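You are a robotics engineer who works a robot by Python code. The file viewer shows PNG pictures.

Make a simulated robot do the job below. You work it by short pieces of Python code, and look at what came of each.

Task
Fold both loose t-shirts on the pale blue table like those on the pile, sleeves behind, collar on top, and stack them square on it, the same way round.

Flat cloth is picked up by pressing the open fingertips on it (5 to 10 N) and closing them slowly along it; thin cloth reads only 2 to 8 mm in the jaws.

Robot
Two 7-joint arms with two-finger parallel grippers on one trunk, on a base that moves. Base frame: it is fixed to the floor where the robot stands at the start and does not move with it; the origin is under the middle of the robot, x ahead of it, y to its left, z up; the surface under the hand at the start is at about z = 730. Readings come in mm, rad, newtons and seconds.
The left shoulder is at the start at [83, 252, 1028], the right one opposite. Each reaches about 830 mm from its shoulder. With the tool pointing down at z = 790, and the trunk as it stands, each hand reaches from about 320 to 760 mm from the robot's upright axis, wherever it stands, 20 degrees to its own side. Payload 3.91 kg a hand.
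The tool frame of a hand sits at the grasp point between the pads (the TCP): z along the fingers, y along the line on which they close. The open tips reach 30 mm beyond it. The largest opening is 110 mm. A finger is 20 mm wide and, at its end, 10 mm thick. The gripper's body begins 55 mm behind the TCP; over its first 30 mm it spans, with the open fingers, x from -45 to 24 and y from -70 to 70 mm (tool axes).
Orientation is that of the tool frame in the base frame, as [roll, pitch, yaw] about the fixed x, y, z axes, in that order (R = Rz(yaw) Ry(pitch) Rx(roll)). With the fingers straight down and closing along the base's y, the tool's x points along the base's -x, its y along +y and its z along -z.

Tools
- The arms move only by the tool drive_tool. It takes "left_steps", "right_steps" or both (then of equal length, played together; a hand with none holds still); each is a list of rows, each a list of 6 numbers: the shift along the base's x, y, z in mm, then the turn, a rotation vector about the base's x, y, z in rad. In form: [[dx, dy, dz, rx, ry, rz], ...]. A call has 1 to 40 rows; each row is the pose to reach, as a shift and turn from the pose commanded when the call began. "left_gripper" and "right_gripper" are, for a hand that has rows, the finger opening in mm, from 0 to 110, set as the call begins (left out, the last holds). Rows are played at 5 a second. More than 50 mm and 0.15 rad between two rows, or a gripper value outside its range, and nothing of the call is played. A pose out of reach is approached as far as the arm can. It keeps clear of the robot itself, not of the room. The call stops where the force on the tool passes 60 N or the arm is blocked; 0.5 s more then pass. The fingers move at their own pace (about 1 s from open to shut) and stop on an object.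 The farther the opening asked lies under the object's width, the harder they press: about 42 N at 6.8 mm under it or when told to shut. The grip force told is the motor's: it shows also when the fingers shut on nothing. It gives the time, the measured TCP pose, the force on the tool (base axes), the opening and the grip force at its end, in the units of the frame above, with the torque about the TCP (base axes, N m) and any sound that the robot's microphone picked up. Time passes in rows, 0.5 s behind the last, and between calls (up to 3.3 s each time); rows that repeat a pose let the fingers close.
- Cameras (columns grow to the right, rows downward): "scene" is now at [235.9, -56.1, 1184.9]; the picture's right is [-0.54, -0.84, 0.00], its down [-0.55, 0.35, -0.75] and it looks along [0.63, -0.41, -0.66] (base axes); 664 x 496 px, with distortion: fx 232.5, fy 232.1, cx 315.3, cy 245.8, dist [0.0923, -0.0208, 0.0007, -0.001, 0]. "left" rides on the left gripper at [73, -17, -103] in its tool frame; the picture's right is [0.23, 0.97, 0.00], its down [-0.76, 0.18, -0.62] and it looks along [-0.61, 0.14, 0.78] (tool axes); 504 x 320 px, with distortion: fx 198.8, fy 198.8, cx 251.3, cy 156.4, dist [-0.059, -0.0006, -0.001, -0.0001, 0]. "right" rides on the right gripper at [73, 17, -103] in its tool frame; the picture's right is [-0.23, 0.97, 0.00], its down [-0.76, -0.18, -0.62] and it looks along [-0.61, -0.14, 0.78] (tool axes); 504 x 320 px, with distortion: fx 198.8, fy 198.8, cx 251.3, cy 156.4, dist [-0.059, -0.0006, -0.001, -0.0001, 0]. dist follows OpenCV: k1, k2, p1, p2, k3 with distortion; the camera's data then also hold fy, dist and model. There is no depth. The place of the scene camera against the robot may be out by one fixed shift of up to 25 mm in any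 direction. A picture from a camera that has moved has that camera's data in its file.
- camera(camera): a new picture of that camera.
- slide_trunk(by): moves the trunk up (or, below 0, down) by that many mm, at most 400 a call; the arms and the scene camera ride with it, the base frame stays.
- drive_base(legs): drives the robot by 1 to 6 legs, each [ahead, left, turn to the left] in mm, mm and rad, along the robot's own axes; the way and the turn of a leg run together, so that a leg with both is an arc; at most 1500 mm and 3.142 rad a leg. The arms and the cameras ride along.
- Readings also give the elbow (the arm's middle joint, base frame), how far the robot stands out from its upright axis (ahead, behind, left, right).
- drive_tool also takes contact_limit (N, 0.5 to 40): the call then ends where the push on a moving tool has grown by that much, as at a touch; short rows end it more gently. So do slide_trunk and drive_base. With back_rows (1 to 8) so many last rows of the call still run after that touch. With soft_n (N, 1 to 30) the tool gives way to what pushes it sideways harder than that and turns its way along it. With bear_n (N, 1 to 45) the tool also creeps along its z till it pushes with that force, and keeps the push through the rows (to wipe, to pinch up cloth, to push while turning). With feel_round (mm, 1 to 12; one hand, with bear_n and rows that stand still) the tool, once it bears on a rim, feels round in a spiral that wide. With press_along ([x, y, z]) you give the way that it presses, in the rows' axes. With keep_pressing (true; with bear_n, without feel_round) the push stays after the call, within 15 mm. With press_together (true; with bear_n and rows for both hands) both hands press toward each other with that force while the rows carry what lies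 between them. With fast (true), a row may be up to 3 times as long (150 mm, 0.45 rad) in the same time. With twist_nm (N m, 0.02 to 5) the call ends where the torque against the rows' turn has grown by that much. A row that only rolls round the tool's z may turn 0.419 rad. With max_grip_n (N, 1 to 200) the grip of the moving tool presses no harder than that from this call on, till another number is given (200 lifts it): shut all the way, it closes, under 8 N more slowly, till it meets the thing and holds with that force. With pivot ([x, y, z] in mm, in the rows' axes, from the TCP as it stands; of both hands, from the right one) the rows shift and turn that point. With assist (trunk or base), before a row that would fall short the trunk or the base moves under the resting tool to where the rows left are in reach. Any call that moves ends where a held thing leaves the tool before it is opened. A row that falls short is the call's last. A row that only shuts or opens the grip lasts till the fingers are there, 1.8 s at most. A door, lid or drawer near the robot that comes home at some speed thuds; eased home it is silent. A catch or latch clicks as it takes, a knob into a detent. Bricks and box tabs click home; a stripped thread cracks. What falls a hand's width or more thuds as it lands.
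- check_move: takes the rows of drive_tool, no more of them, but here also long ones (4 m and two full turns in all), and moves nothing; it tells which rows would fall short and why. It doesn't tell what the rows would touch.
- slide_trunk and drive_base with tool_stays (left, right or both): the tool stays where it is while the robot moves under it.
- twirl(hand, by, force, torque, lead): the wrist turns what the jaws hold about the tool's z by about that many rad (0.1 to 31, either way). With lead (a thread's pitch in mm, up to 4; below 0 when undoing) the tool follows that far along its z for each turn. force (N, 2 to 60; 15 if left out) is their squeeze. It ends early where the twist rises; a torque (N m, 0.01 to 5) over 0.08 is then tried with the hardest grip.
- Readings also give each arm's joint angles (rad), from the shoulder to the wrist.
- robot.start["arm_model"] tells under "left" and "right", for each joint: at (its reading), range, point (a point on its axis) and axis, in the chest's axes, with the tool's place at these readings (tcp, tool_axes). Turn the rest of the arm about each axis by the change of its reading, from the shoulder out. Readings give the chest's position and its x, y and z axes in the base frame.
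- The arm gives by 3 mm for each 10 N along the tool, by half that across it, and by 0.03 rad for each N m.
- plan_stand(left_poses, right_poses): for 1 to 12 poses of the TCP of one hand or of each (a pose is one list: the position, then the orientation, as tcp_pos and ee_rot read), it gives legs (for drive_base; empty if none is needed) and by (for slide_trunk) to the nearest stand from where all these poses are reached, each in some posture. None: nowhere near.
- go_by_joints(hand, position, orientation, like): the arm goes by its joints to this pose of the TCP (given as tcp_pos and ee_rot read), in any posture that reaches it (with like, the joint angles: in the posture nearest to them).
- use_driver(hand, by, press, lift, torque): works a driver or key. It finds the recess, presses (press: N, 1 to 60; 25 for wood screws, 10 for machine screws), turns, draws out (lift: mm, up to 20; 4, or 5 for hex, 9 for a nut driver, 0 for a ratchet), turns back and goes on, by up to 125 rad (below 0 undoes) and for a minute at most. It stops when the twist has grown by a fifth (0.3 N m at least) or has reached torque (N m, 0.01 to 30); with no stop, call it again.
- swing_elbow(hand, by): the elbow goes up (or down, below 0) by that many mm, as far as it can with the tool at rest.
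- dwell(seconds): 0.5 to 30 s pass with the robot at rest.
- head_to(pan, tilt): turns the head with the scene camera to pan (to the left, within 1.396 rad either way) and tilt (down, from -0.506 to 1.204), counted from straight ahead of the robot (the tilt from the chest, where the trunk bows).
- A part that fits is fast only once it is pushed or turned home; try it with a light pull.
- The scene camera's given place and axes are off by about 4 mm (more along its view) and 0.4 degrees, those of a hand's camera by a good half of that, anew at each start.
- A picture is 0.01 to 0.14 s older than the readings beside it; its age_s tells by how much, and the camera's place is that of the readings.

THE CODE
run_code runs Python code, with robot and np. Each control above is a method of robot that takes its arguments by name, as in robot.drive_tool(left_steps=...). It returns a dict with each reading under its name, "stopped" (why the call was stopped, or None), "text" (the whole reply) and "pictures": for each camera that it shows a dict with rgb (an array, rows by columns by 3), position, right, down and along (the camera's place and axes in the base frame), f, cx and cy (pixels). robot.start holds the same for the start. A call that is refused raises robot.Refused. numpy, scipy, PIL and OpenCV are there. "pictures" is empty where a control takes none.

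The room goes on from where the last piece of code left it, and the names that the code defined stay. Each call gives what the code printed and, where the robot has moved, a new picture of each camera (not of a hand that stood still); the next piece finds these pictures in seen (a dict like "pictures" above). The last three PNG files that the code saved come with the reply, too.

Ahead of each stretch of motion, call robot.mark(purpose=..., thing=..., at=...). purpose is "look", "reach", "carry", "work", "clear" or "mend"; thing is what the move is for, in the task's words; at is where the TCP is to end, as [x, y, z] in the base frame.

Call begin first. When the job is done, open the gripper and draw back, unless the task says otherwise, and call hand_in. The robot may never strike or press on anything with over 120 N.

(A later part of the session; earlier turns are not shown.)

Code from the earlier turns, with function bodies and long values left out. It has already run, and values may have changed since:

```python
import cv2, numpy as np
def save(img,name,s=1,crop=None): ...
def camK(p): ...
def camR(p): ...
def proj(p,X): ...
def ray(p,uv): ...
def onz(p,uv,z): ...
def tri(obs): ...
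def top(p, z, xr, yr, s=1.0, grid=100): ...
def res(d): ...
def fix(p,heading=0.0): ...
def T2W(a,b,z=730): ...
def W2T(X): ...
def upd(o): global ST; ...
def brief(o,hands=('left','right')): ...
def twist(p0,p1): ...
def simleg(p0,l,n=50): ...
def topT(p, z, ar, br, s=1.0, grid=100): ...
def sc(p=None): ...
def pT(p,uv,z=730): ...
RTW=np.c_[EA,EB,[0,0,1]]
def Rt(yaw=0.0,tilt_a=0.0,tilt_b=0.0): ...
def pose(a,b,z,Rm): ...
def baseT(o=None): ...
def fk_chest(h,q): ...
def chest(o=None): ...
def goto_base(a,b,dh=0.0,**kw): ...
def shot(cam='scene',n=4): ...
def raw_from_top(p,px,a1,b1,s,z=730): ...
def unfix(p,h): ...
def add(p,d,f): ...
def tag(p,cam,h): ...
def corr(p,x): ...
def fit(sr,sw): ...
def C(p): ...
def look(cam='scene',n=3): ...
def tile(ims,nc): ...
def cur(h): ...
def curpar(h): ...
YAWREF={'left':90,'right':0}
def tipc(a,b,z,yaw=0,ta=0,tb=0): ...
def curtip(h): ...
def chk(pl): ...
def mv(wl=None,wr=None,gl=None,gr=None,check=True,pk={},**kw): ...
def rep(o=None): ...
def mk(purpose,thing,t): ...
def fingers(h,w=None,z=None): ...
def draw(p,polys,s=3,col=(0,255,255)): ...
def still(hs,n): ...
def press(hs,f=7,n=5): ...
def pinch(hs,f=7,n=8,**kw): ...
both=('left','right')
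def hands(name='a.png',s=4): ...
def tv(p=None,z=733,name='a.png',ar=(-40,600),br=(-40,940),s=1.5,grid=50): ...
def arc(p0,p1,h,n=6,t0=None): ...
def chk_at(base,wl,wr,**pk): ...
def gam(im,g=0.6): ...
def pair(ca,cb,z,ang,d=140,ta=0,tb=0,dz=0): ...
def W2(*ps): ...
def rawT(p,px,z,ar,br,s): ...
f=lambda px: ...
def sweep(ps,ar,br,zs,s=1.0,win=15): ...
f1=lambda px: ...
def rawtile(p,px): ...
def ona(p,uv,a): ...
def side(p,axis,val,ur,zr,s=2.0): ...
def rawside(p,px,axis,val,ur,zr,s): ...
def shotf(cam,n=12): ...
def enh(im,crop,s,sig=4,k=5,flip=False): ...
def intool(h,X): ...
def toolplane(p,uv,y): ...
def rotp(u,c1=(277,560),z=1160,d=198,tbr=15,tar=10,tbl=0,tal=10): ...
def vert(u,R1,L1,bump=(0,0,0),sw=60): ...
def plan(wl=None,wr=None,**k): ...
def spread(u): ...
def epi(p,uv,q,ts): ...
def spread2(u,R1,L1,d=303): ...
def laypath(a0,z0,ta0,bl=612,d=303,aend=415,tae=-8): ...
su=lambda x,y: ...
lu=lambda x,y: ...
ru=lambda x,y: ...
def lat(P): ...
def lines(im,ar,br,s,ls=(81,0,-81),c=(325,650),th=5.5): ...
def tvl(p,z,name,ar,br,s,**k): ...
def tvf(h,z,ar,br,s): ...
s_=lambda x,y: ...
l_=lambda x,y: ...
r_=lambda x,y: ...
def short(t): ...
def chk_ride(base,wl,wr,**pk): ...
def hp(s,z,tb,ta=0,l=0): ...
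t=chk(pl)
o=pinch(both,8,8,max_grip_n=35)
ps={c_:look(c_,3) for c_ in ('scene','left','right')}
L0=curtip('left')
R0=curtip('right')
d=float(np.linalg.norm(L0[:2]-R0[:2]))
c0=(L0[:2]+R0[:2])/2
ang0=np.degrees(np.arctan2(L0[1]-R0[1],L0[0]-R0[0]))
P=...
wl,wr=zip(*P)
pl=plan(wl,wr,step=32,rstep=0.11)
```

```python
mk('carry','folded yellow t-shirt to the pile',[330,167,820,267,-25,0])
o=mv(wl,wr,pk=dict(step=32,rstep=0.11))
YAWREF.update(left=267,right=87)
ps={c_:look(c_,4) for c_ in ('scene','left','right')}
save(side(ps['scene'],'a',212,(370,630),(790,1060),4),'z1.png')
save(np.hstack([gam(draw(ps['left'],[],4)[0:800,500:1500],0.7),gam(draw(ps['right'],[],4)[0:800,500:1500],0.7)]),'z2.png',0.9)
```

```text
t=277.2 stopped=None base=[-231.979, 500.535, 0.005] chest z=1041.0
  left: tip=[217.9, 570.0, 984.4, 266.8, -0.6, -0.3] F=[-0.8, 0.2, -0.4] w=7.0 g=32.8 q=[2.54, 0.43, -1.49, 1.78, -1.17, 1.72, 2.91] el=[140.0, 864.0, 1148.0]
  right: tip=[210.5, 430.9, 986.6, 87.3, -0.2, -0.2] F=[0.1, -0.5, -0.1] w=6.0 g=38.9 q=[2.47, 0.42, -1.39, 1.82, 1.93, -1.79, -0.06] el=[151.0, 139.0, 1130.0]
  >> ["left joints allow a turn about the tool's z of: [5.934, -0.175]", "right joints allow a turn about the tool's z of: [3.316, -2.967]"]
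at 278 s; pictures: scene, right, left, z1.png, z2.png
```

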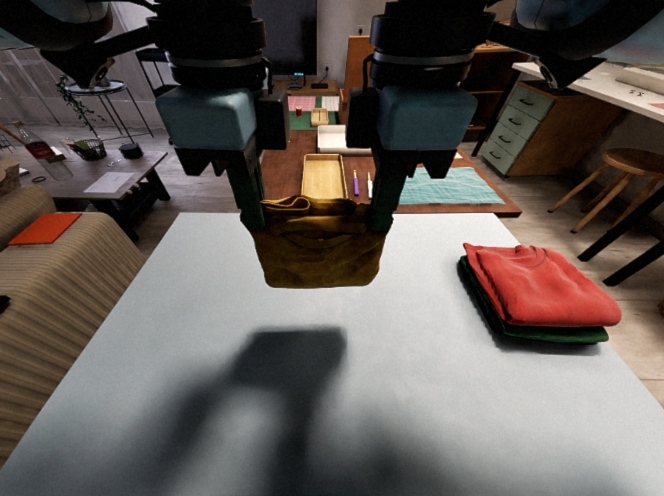

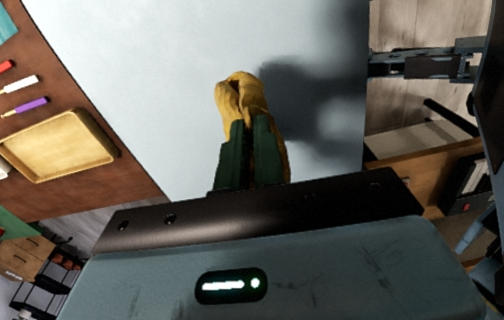

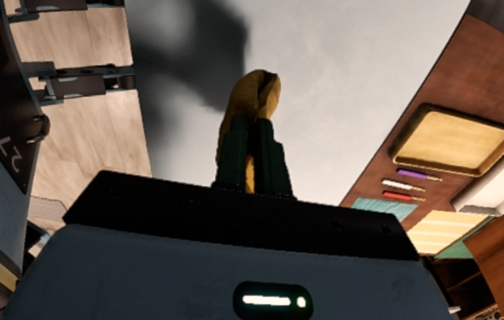

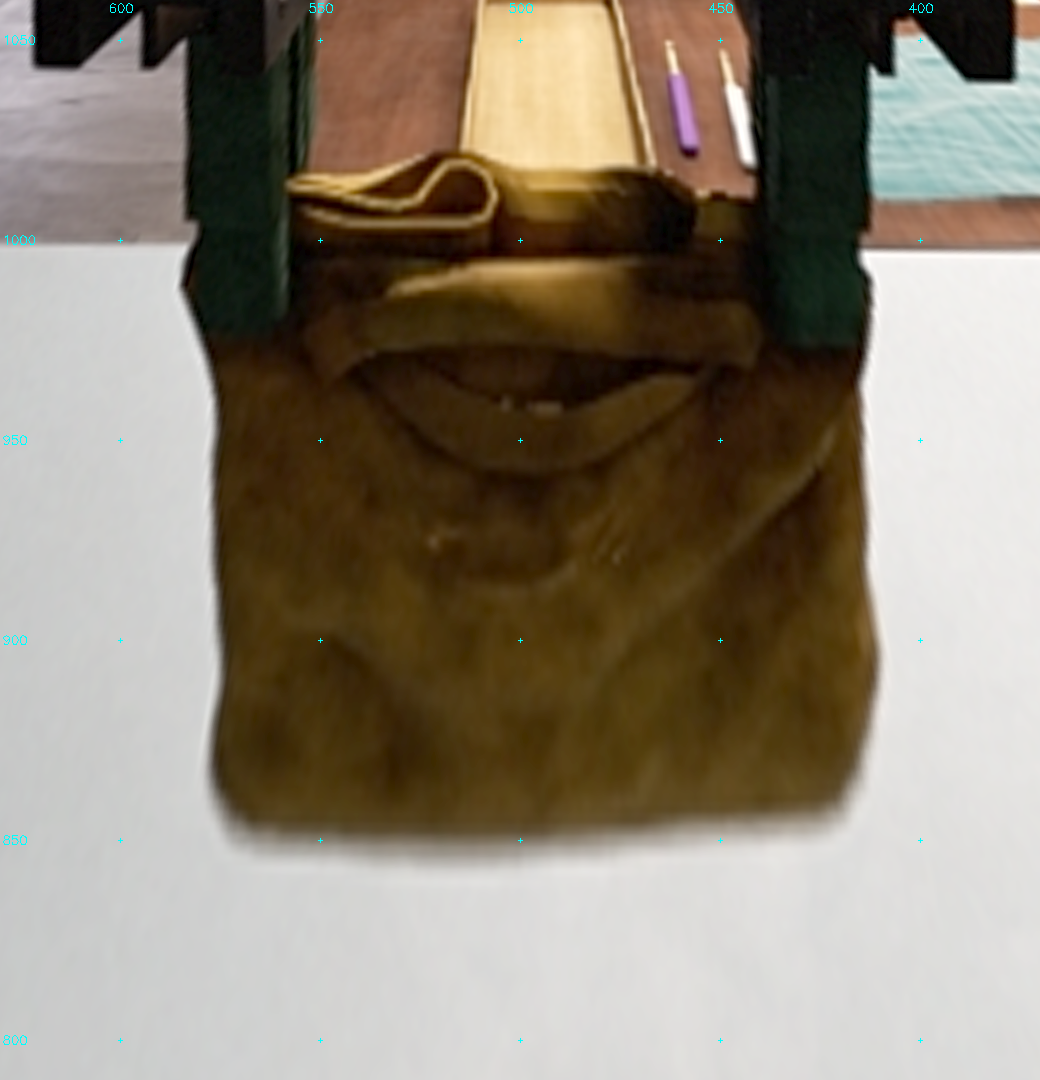

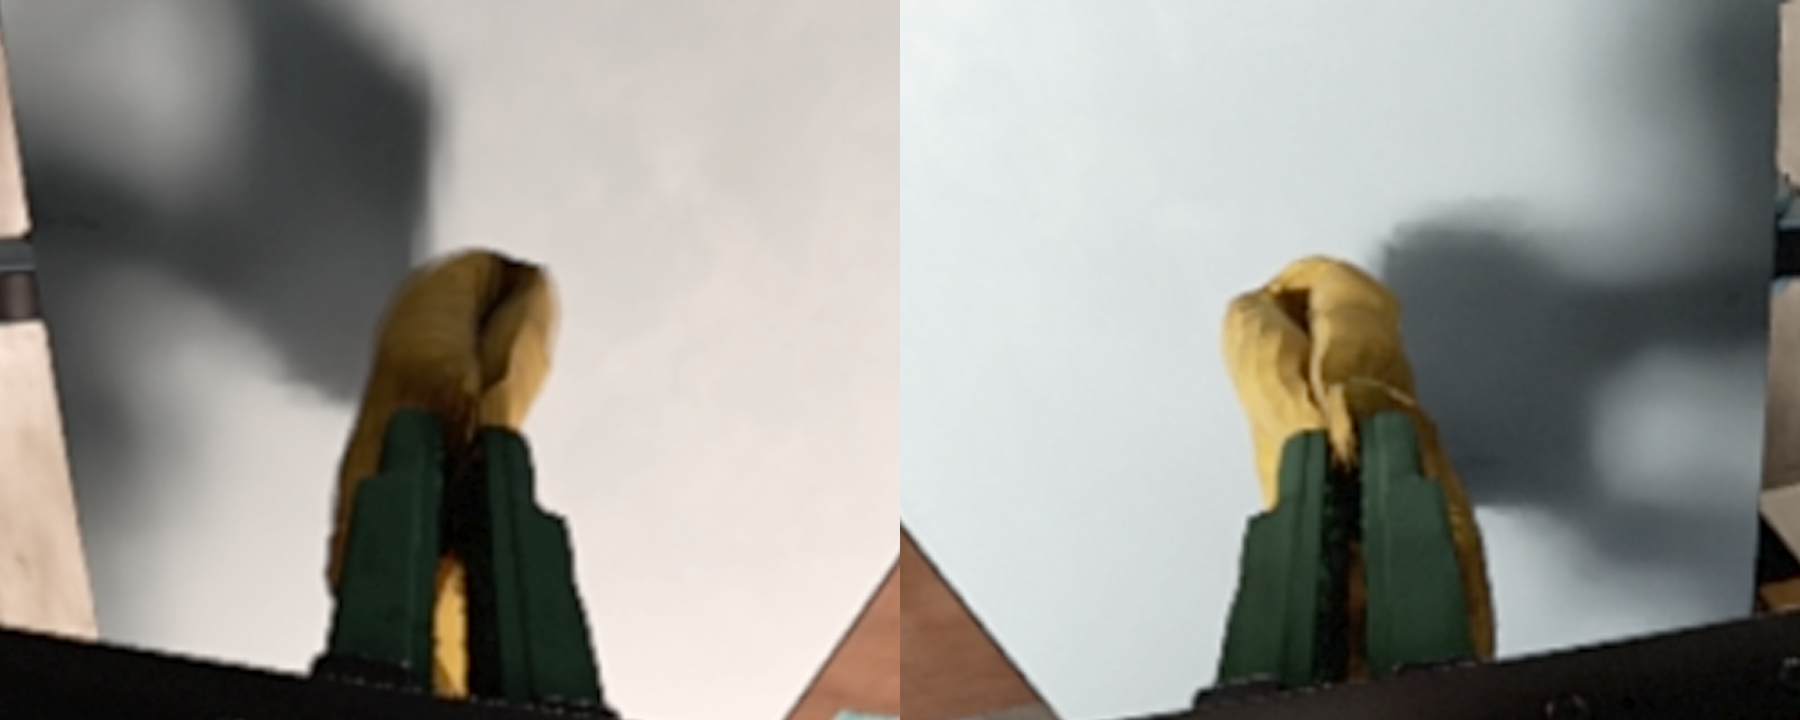

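```python
o=goto_base(-256,104);rep(o)
for _ in range(2): look('scene',3)
ps={c_:look(c_,4) for c_ in ('scene','left','right')}
save(gam(ps['scene']['rgb'],0.7),'z1.png',6,(230,170,420,370))
a=tv(ps['left'],790,None,(130,420),(-30,240),3,grid=25);b=tv(ps['right'],790,None,(130,420),(-30,240),3,grid=25)
save(np.hstack([gam(a,0.7),gam(b,0.7)]),'z2.png')
save(np.hstack([gam(draw(ps['left'],[],4)[100:800,500:1700],0.7),gam(draw(ps['right'],[],4)[100:800,300:1500],0.7)]),'z3.png',0.8)
```

```text
t=282.7 stopped=None base=[-254.25, 104.777, -0.001] chest z=1041.0
  left: tip=[193.8, 174.3, 984.4, 267.0, -0.7, -0.2] F=[-0.8, 0.3, -0.6] w=7.0 g=32.3 q=[2.54, 0.43, -1.49, 1.78, -1.17, 1.72, 2.92] el=[116.0, 468.0, 1148.0]
  right: tip=[186.8, 35.5, 986.6, 87.1, -0.3, -0.2] F=[0.1, -0.7, 0.2] w=6.0 g=38.6 q=[2.47, 0.42, -1.39, 1.81, 1.93, -1.79, -0.06] el=[126.0, -256.0, 1130.0]
at 283 s; pictures: scene, right, left, z1.png, z2.png, z3.png
```

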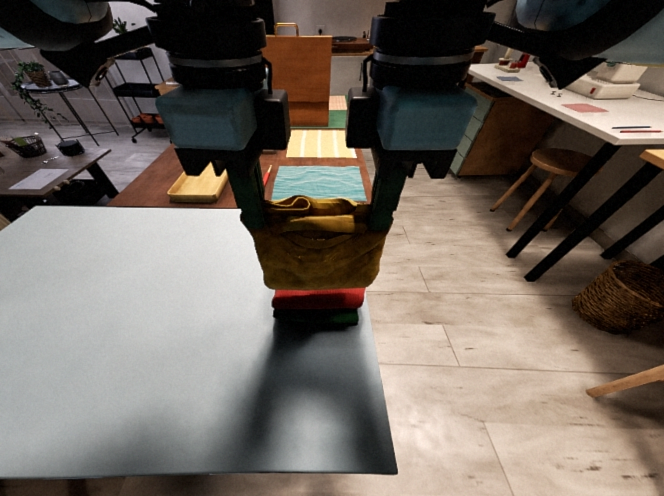

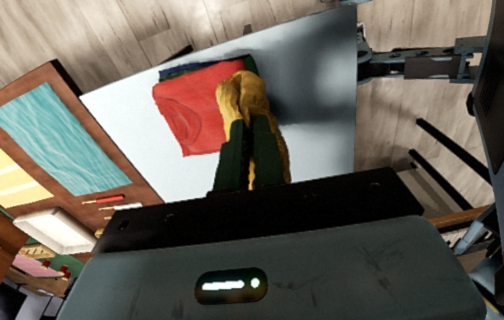

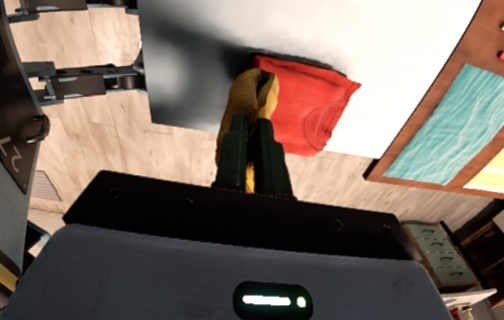

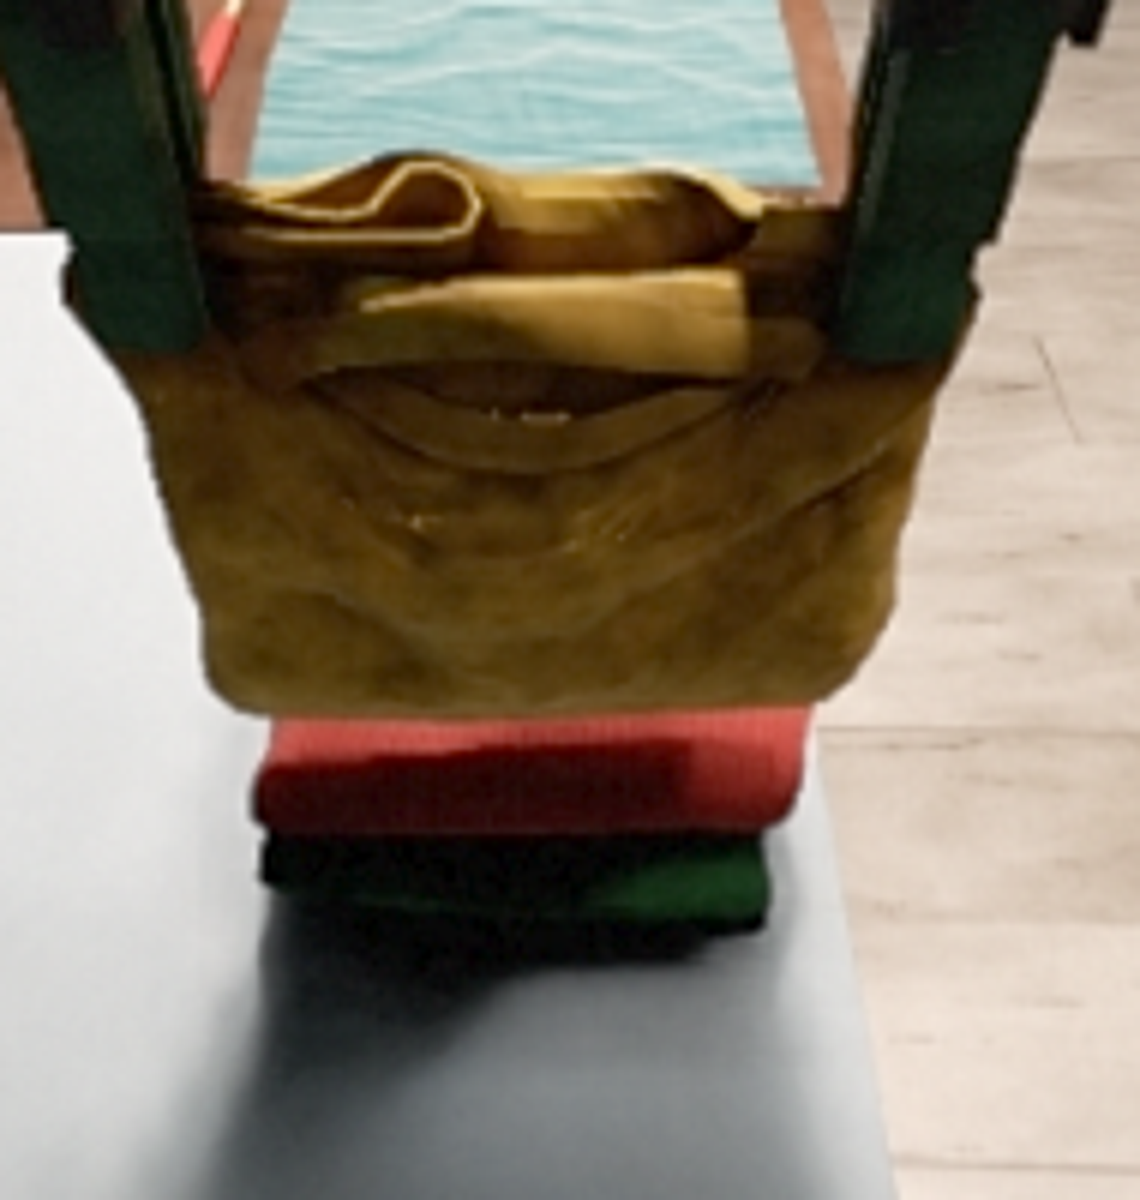

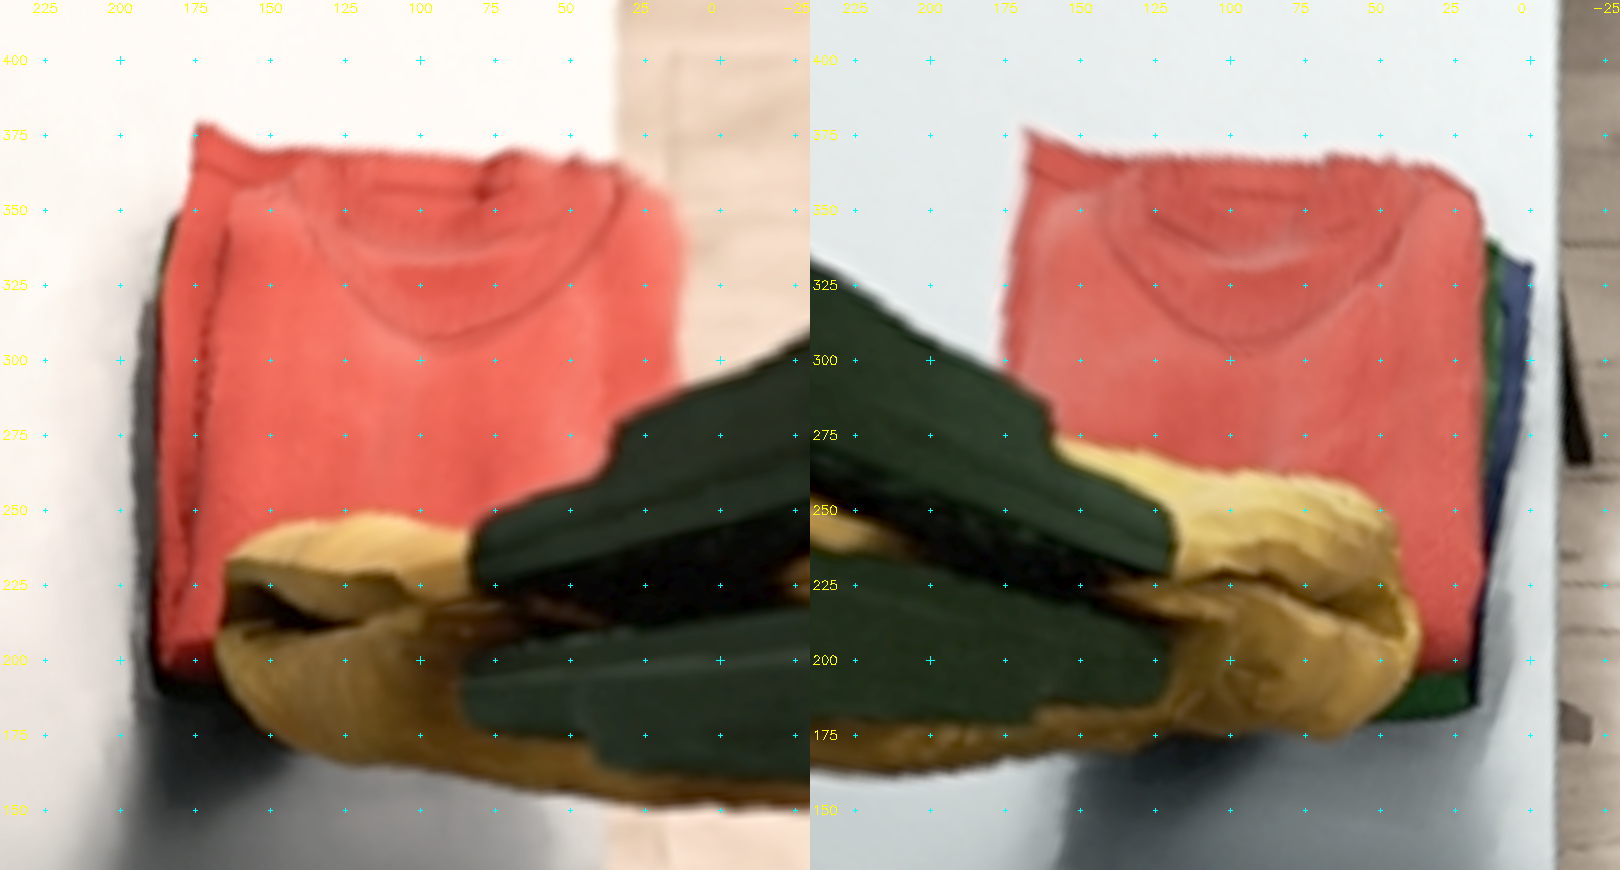

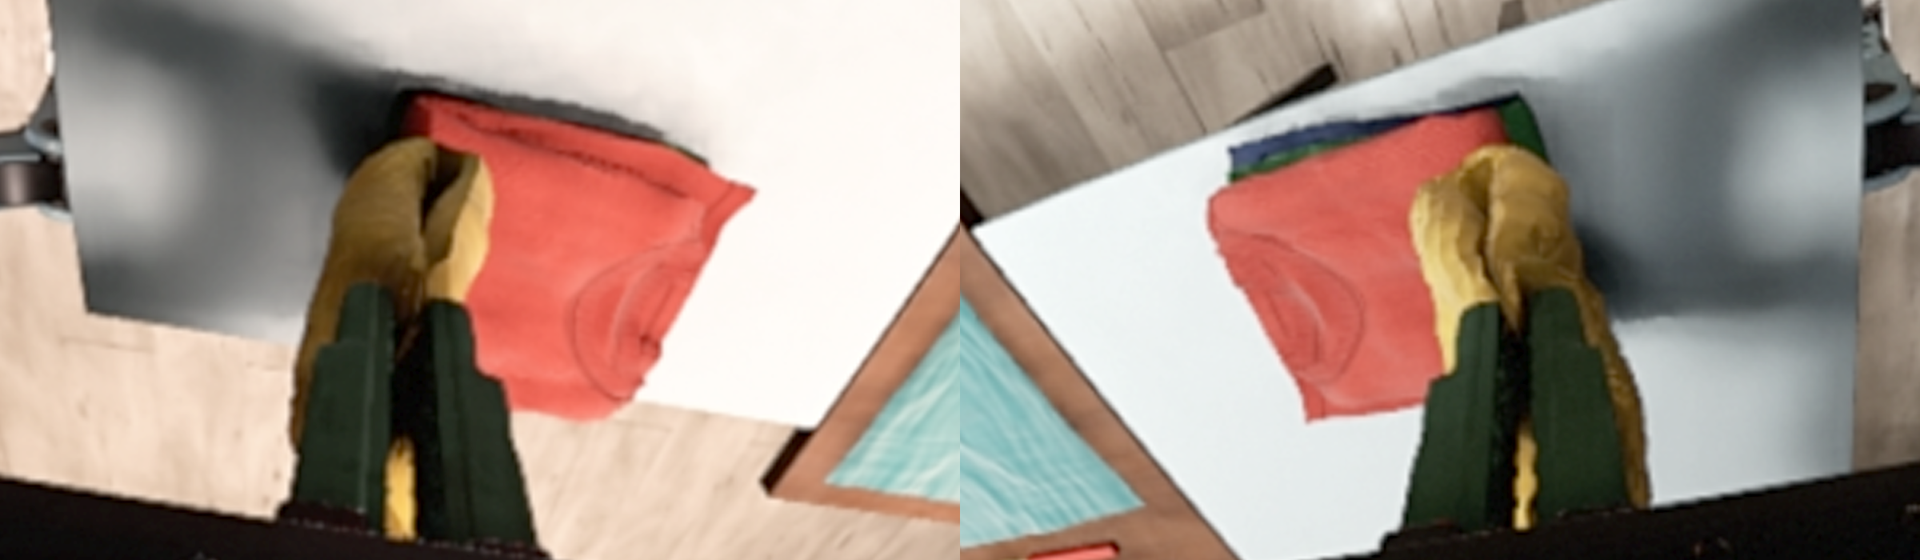

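```python
S=ps['scene'];Lp=ps['left'];Rp=ps['right']
su=lambda x,y:(230+(x+.5)/6-.5,170+(y+.5)/6-.5)
lu=lambda x,y:((500+x/0.8+.5)/4-.5,(100+y/0.8+.5)/4-.5)
ru=lambda x,y:((300+(x-960)/0.8+.5)/4-.5,(100+y/0.8+.5)/4-.5)
for nm,ob in [('bottom L',[(S,su(235,708)),(Lp,lu(418,138))]),('bottom R',[(S,su(830,700)),(Rp,ru(1500,145))]),
              ('red near L',[(S,su(256,800)),(Lp,lu(420,96))]),('red near R',[(S,su(800,785)),(Rp,ru(1495,112))]),
              ('green near L',[(S,su(264,872)),(Lp,lu(405,92))]),('green near R',[(S,su(770,900)),(Rp,ru(1518,98))]),
              ('red hem corner',[(Lp,lu(755,190)),(Rp,ru(1308,420))]),('red neck',[(Lp,lu(574,320)),(Rp,ru(1362,318))])]:
    X,err=tri(ob);print(nm,W2T(X).round(),np.round(err,1))
print([pT(S,u,730).round().tolist() for u in [(397,473),(200,474),(20,474),(372,320)]])
print(W2T(np.array(S['position'])).round(),W2T(np.array(Lp['position'])).round(),W2T(np.array(Rp['position'])).round())
a=side(Lp,'b',180,(120,400),(740,1000),3);b=side(Rp,'b',22,(120,400),(740,1000),3)
save(np.hstack([a,b]),'z1.png')
```

```text
bottom L [199. 180. 838.] [0.4 0.4]
bottom R [193.  23. 850.] [1.5 1.5]
red near L [201. 184. 784.] [2.1 2.1]
red near R [198.  21. 799.] [0.4 0.4]
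green near L [193. 181. 759.] [0.3 0.3]
green near R [188.  26. 751.] [0.7 0.7]
red hem corner [382. 173. 781.] [1.3 1.3]
red neck [299.  97. 815.] [1.4 1.4]
[[[-6.0, 1.0, 730.0]], [[-5.0, 251.0, 730.0]], [[1.0, 474.0, 730.0]], [[197.0, -5.0, 730.0]]]
[ -18.  104. 1159.] [ 183.  250. 1117.] [ 167.  -39. 1122.]
at 283 s; pictures: z1.png
```

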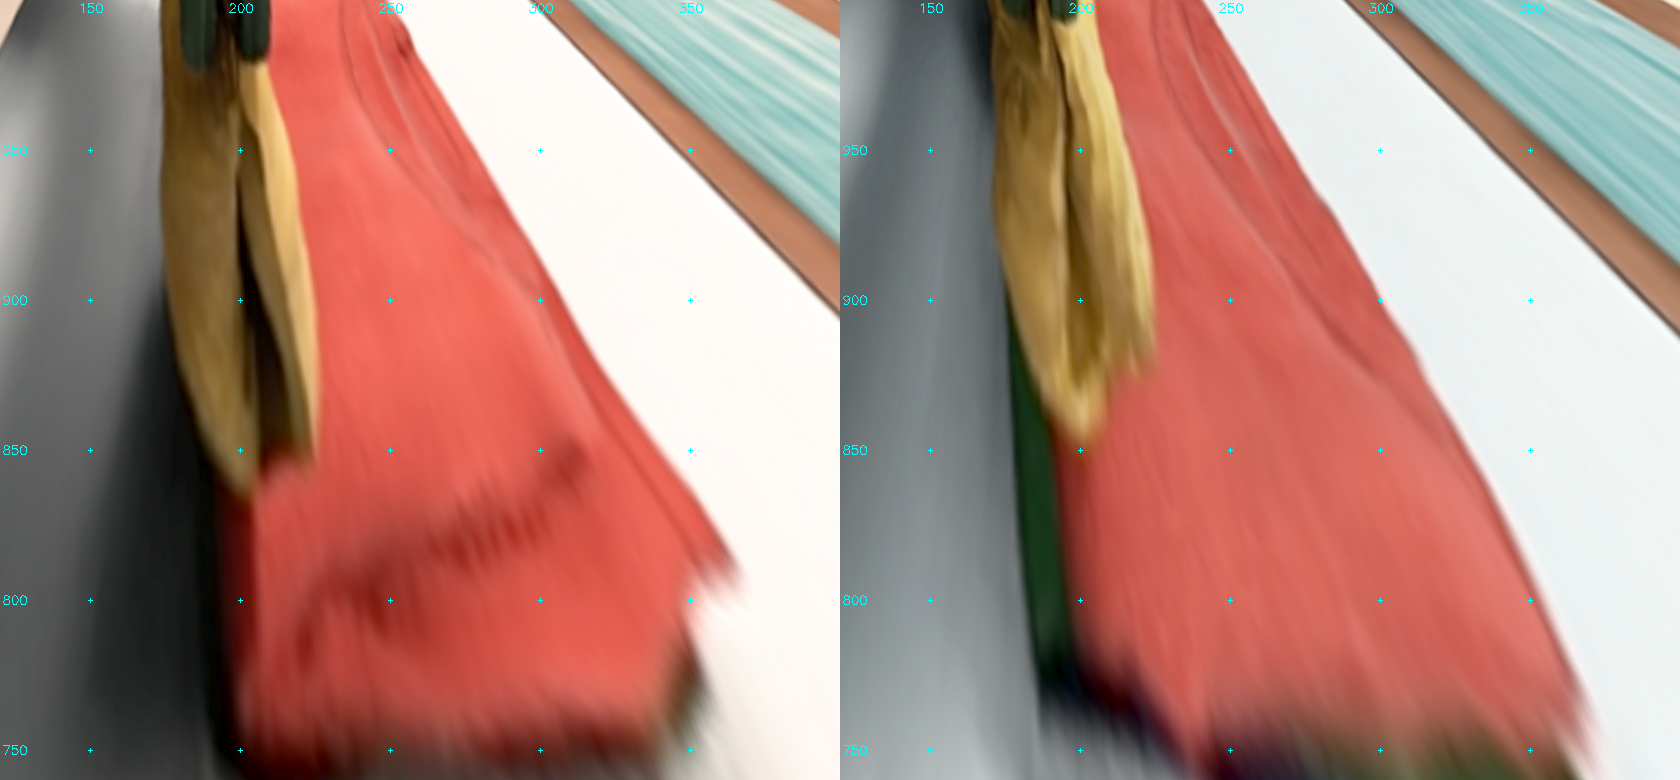

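```python
d=139
P=[pair(181,106.5,965,87.4,d,0,0),pair(180,106.5,940,87.4,d,-2,0),pair(205,105.3,925,87.4,d,-8,0),pair(250,103,908,87.4,d,-15,0),pair(295,100.7,872,87.4,d,-21,0),pair(322,99.4,836,87.4,d,-25,0),pair(329,99,818,87.4,d,-25,0)]
wl,wr=W2(*P)
for w in wl: w[2]+=0
pl=plan(wl,wr,step=20);print(len(pl['left_steps']),chk(pl))
mk('carry','folded yellow t-shirt onto the pile',wl[-1])
o=mv(wl[:3],wr[:3],pk=dict(step=16))
ps={c_:look(c_,2) for c_ in ('scene','left','right')}
a=side(ps['left'],'b',182,(120,400),(740,1000),3);b=side(ps['right'],'b',22,(120,400),(740,1000),3)
save(np.hstack([a,b]),'z1.png')
save(gam(ps['scene']['rgb'],0.7),'z2.png',6,(230,190,420,370))
```

```text
13 every row is in reach
t=284.4 stopped=None base=[-254.21, 104.685, -0.001] chest z=1041.0
  left: tip=[208.0, 175.3, 924.7, 267.2, -7.9, -0.1] F=[-0.7, 0.5, -0.4] w=7.0 g=32.3 q=[2.42, 0.41, -1.55, 1.71, -1.19, 1.69, 2.84] el=[132.0, 463.0, 1110.0]
  right: tip=[201.8, 36.4, 925.1, 87.2, -7.8, -0.1] F=[0.0, -0.2, 0.3] w=6.0 g=38.8 q=[2.33, 0.41, -1.44, 1.74, 1.89, -1.77, -0.14] el=[139.0, -252.0, 1087.0]
  >> ["left joints allow a turn about the tool's z of: [5.934, -0.175]", "right joints allow a turn about the tool's z of: [3.491, -2.793]"]
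at 285 s; pictures: scene, right, left, z1.png, z2.png
```

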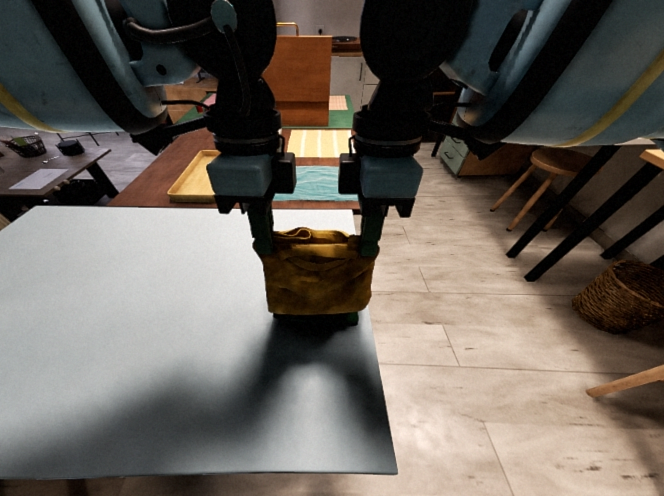

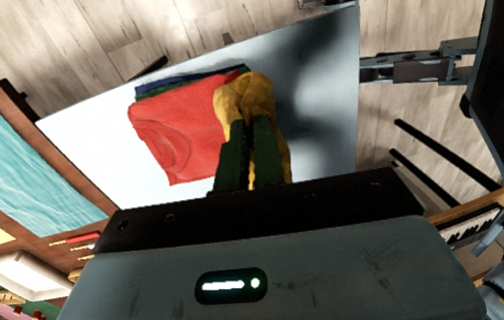

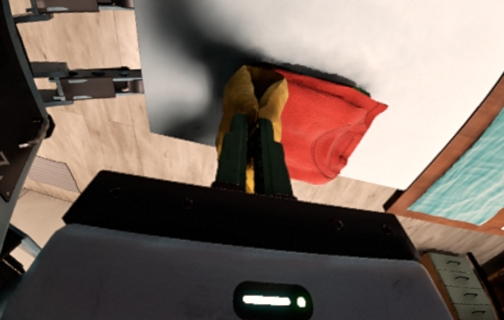

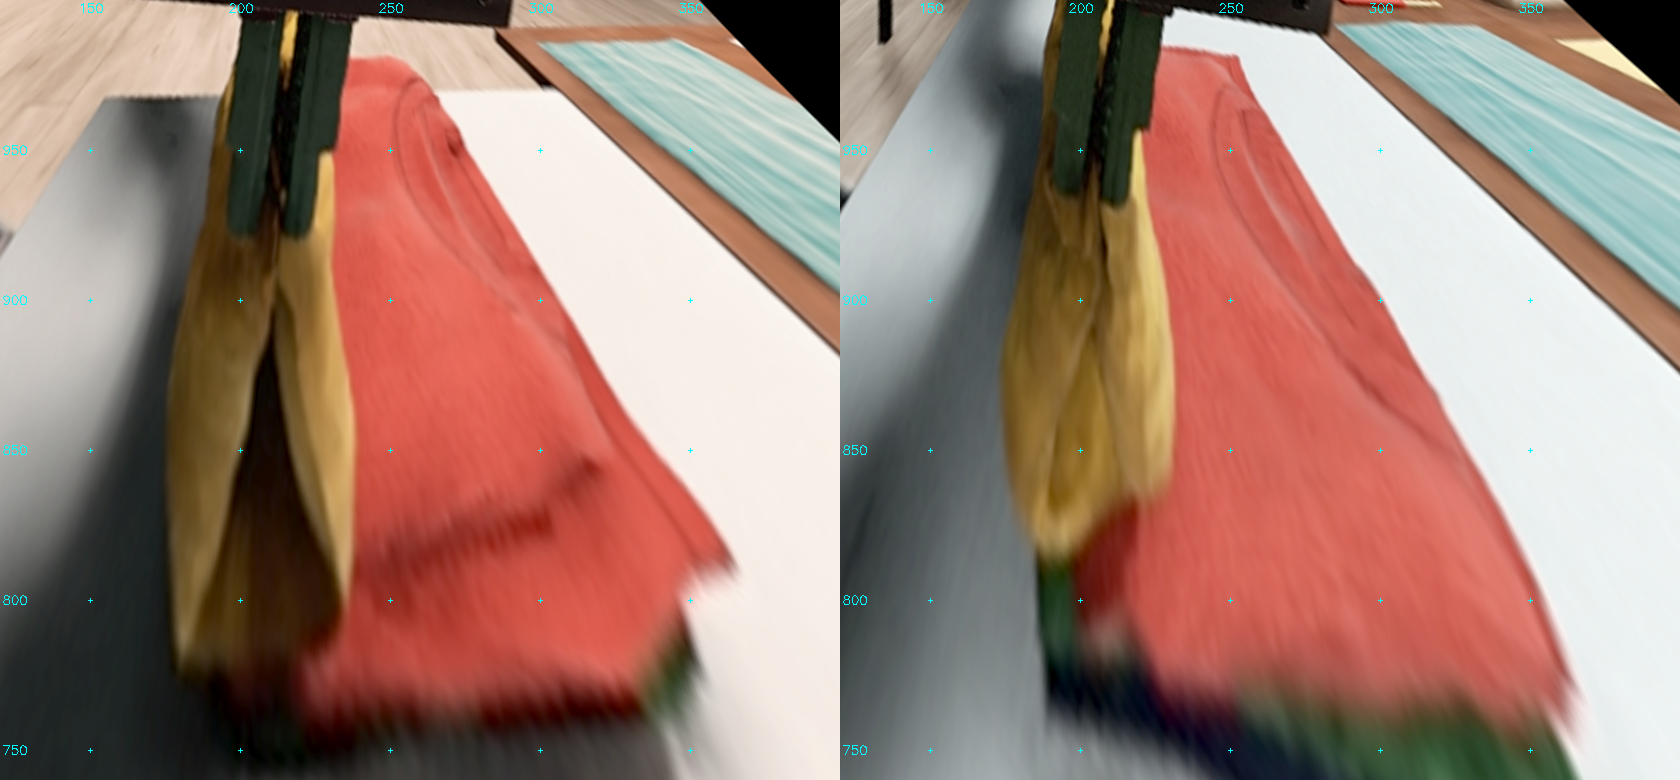

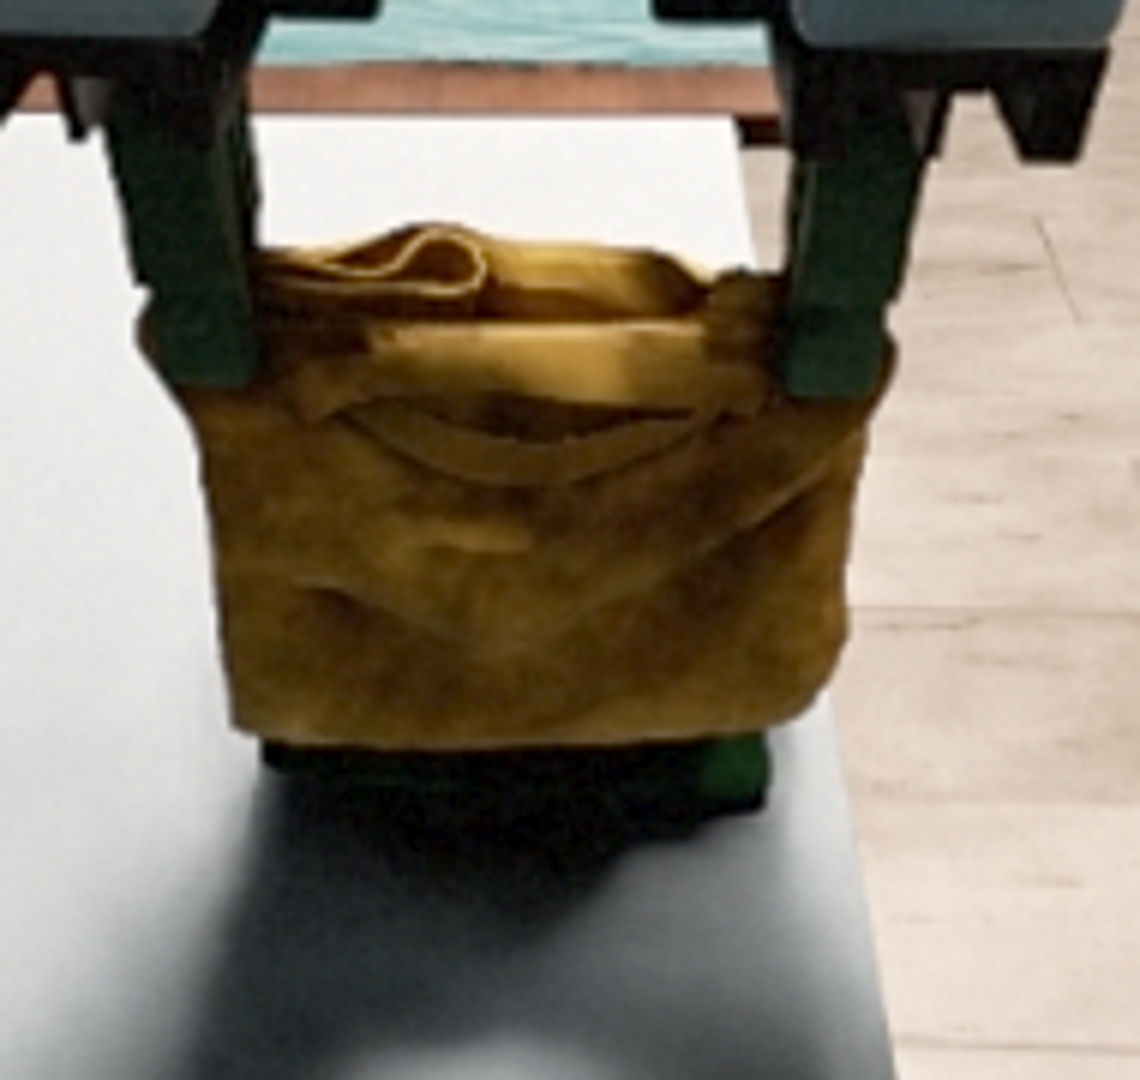

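```python
o=mv(wl[3:],wr[3:],pk=dict(step=20))
ps={c_:look(c_,3) for c_ in ('scene','left','right')}
a=tv(ps['left'],812,None,(150,420),(-30,240),3,grid=25);b=tv(ps['right'],812,None,(150,420),(-30,240),3,grid=25)
save(np.hstack([gam(a,0.7),gam(b,0.7)]),'z1.png')
save(gam(ps['scene']['rgb'],0.7),'z2.png',7,(240,200,400,345))
```

```text
t=286.9 stopped=None base=[-254.21, 104.685, -0.001] chest z=1041.4
  left: tip=[332.6, 167.4, 818.1, 267.5, -24.9, 0.1] F=[-0.5, 0.7, -0.2] w=6.8 g=37.0 q=[2.19, -0.03, -1.74, 0.59, -1.17, 1.86, 2.16] el=[157.0, 318.0, 1034.0]
  right: tip=[326.1, 29.0, 818.0, 87.5, -25.1, 0.4] F=[-0.4, 0.6, 1.8] w=6.0 g=38.1 q=[2.15, 0.07, -1.61, 0.74, 1.88, -1.87, -0.82] el=[160.0, -140.0, 1026.0]
  >> ["left joints allow a turn about the tool's z of: [5.061, -0.873]", "right joints allow a turn about the tool's z of: [3.84, -2.094]"]
at 288 s; pictures: scene, right, left, z1.png, z2.png
```

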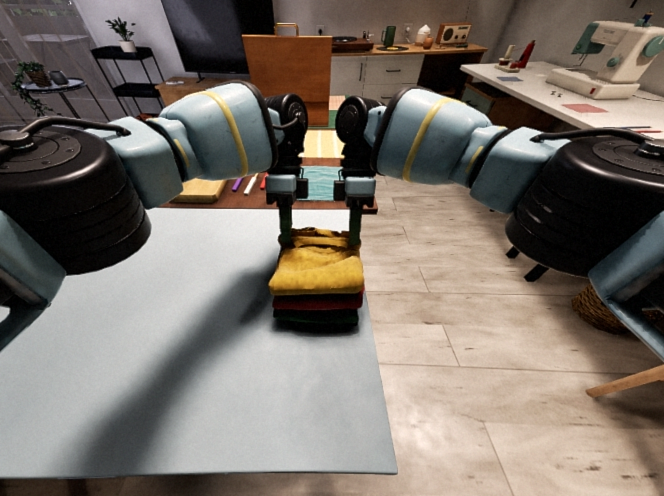

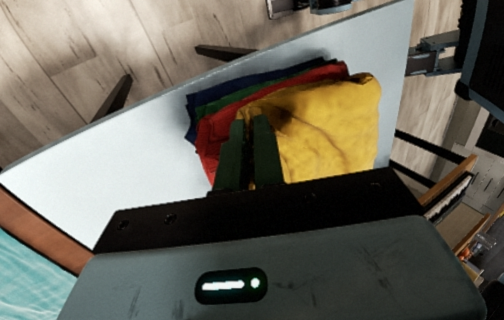

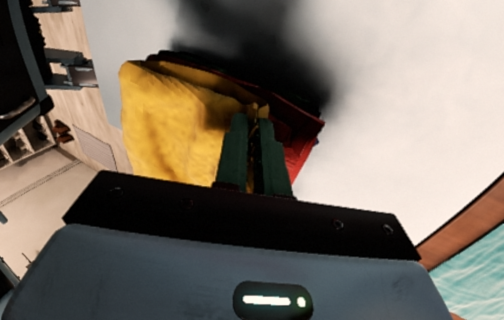

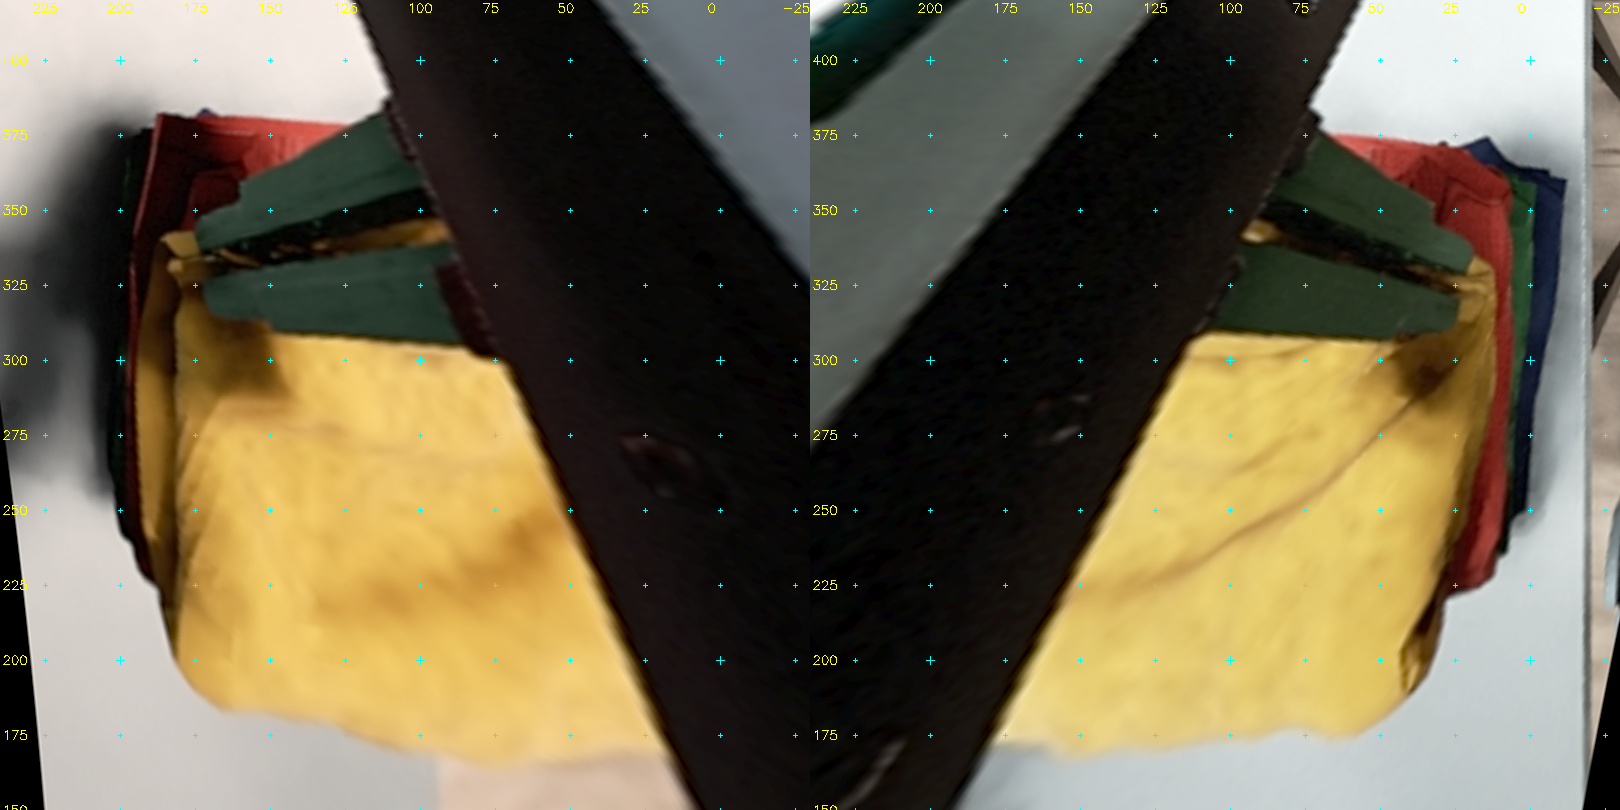

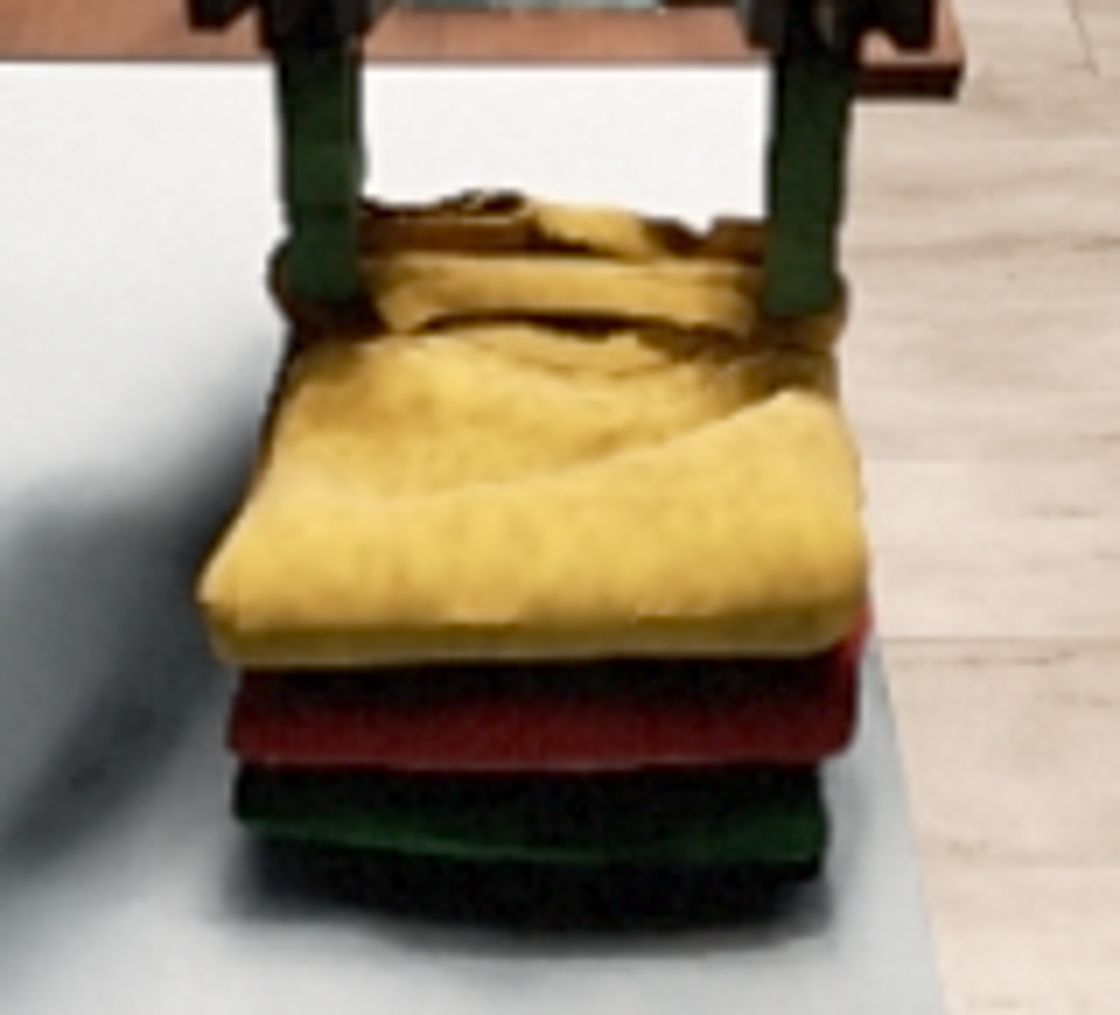

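```python
S=ps['scene'];Lp=ps['left'];Rp=ps['right']
su=lambda x,y:(240+(x+.5)/7-.5,200+(y+.5)/7-.5)
save(gam(Lp['rgb'],0.7),'z1.png',6,(105,40,335,200));save(gam(Rp['rgb'],0.7),'z2.png',6,(175,45,400,200))
# silhouettes of the fold end: rays in the plane b=100
def rayline(p,uv):
    o_=W2T(np.array(p['position']));v=RTW.T@ray(p,uv)[0];return o_,v
for nm,p,uv in [('scene yellow low',S,su(530,662)),('scene red low',S,su(530,768)),('scene green low',S,su(530,885)),('left yellow',Lp,(121,110)),('right yellow',Rp,(379,120))]:
    o_,v=rayline(p,uv);print(nm,[(o_+v*(z-o_[2])/v[2]).round().tolist() for z in (755,780,800,820,840)])
```

```text
scene yellow low [[239.0, 105.0, 755.0], [223.0, 105.0, 780.0], [210.0, 105.0, 800.0], [197.0, 105.0, 820.0], [185.0, 105.0, 840.0]]
scene red low [[205.0, 105.0, 755.0], [192.0, 105.0, 780.0], [180.0, 105.0, 800.0], [169.0, 105.0, 820.0], [158.0, 105.0, 840.0]]
scene green low [[173.0, 105.0, 755.0], [161.0, 105.0, 780.0], [151.0, 105.0, 800.0], [142.0, 105.0, 820.0], [133.0, 105.0, 840.0]]
left yellow [[90.0, 72.0, 755.0], [127.0, 95.0, 780.0], [158.0, 113.0, 800.0], [188.0, 131.0, 820.0], [218.0, 148.0, 840.0]]
right yellow [[92.0, 160.0, 755.0], [127.0, 133.0, 780.0], [155.0, 112.0, 800.0], [183.0, 91.0, 820.0], [211.0, 69.0, 840.0]]
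at 288 s; pictures: z1.png, z2.png
```

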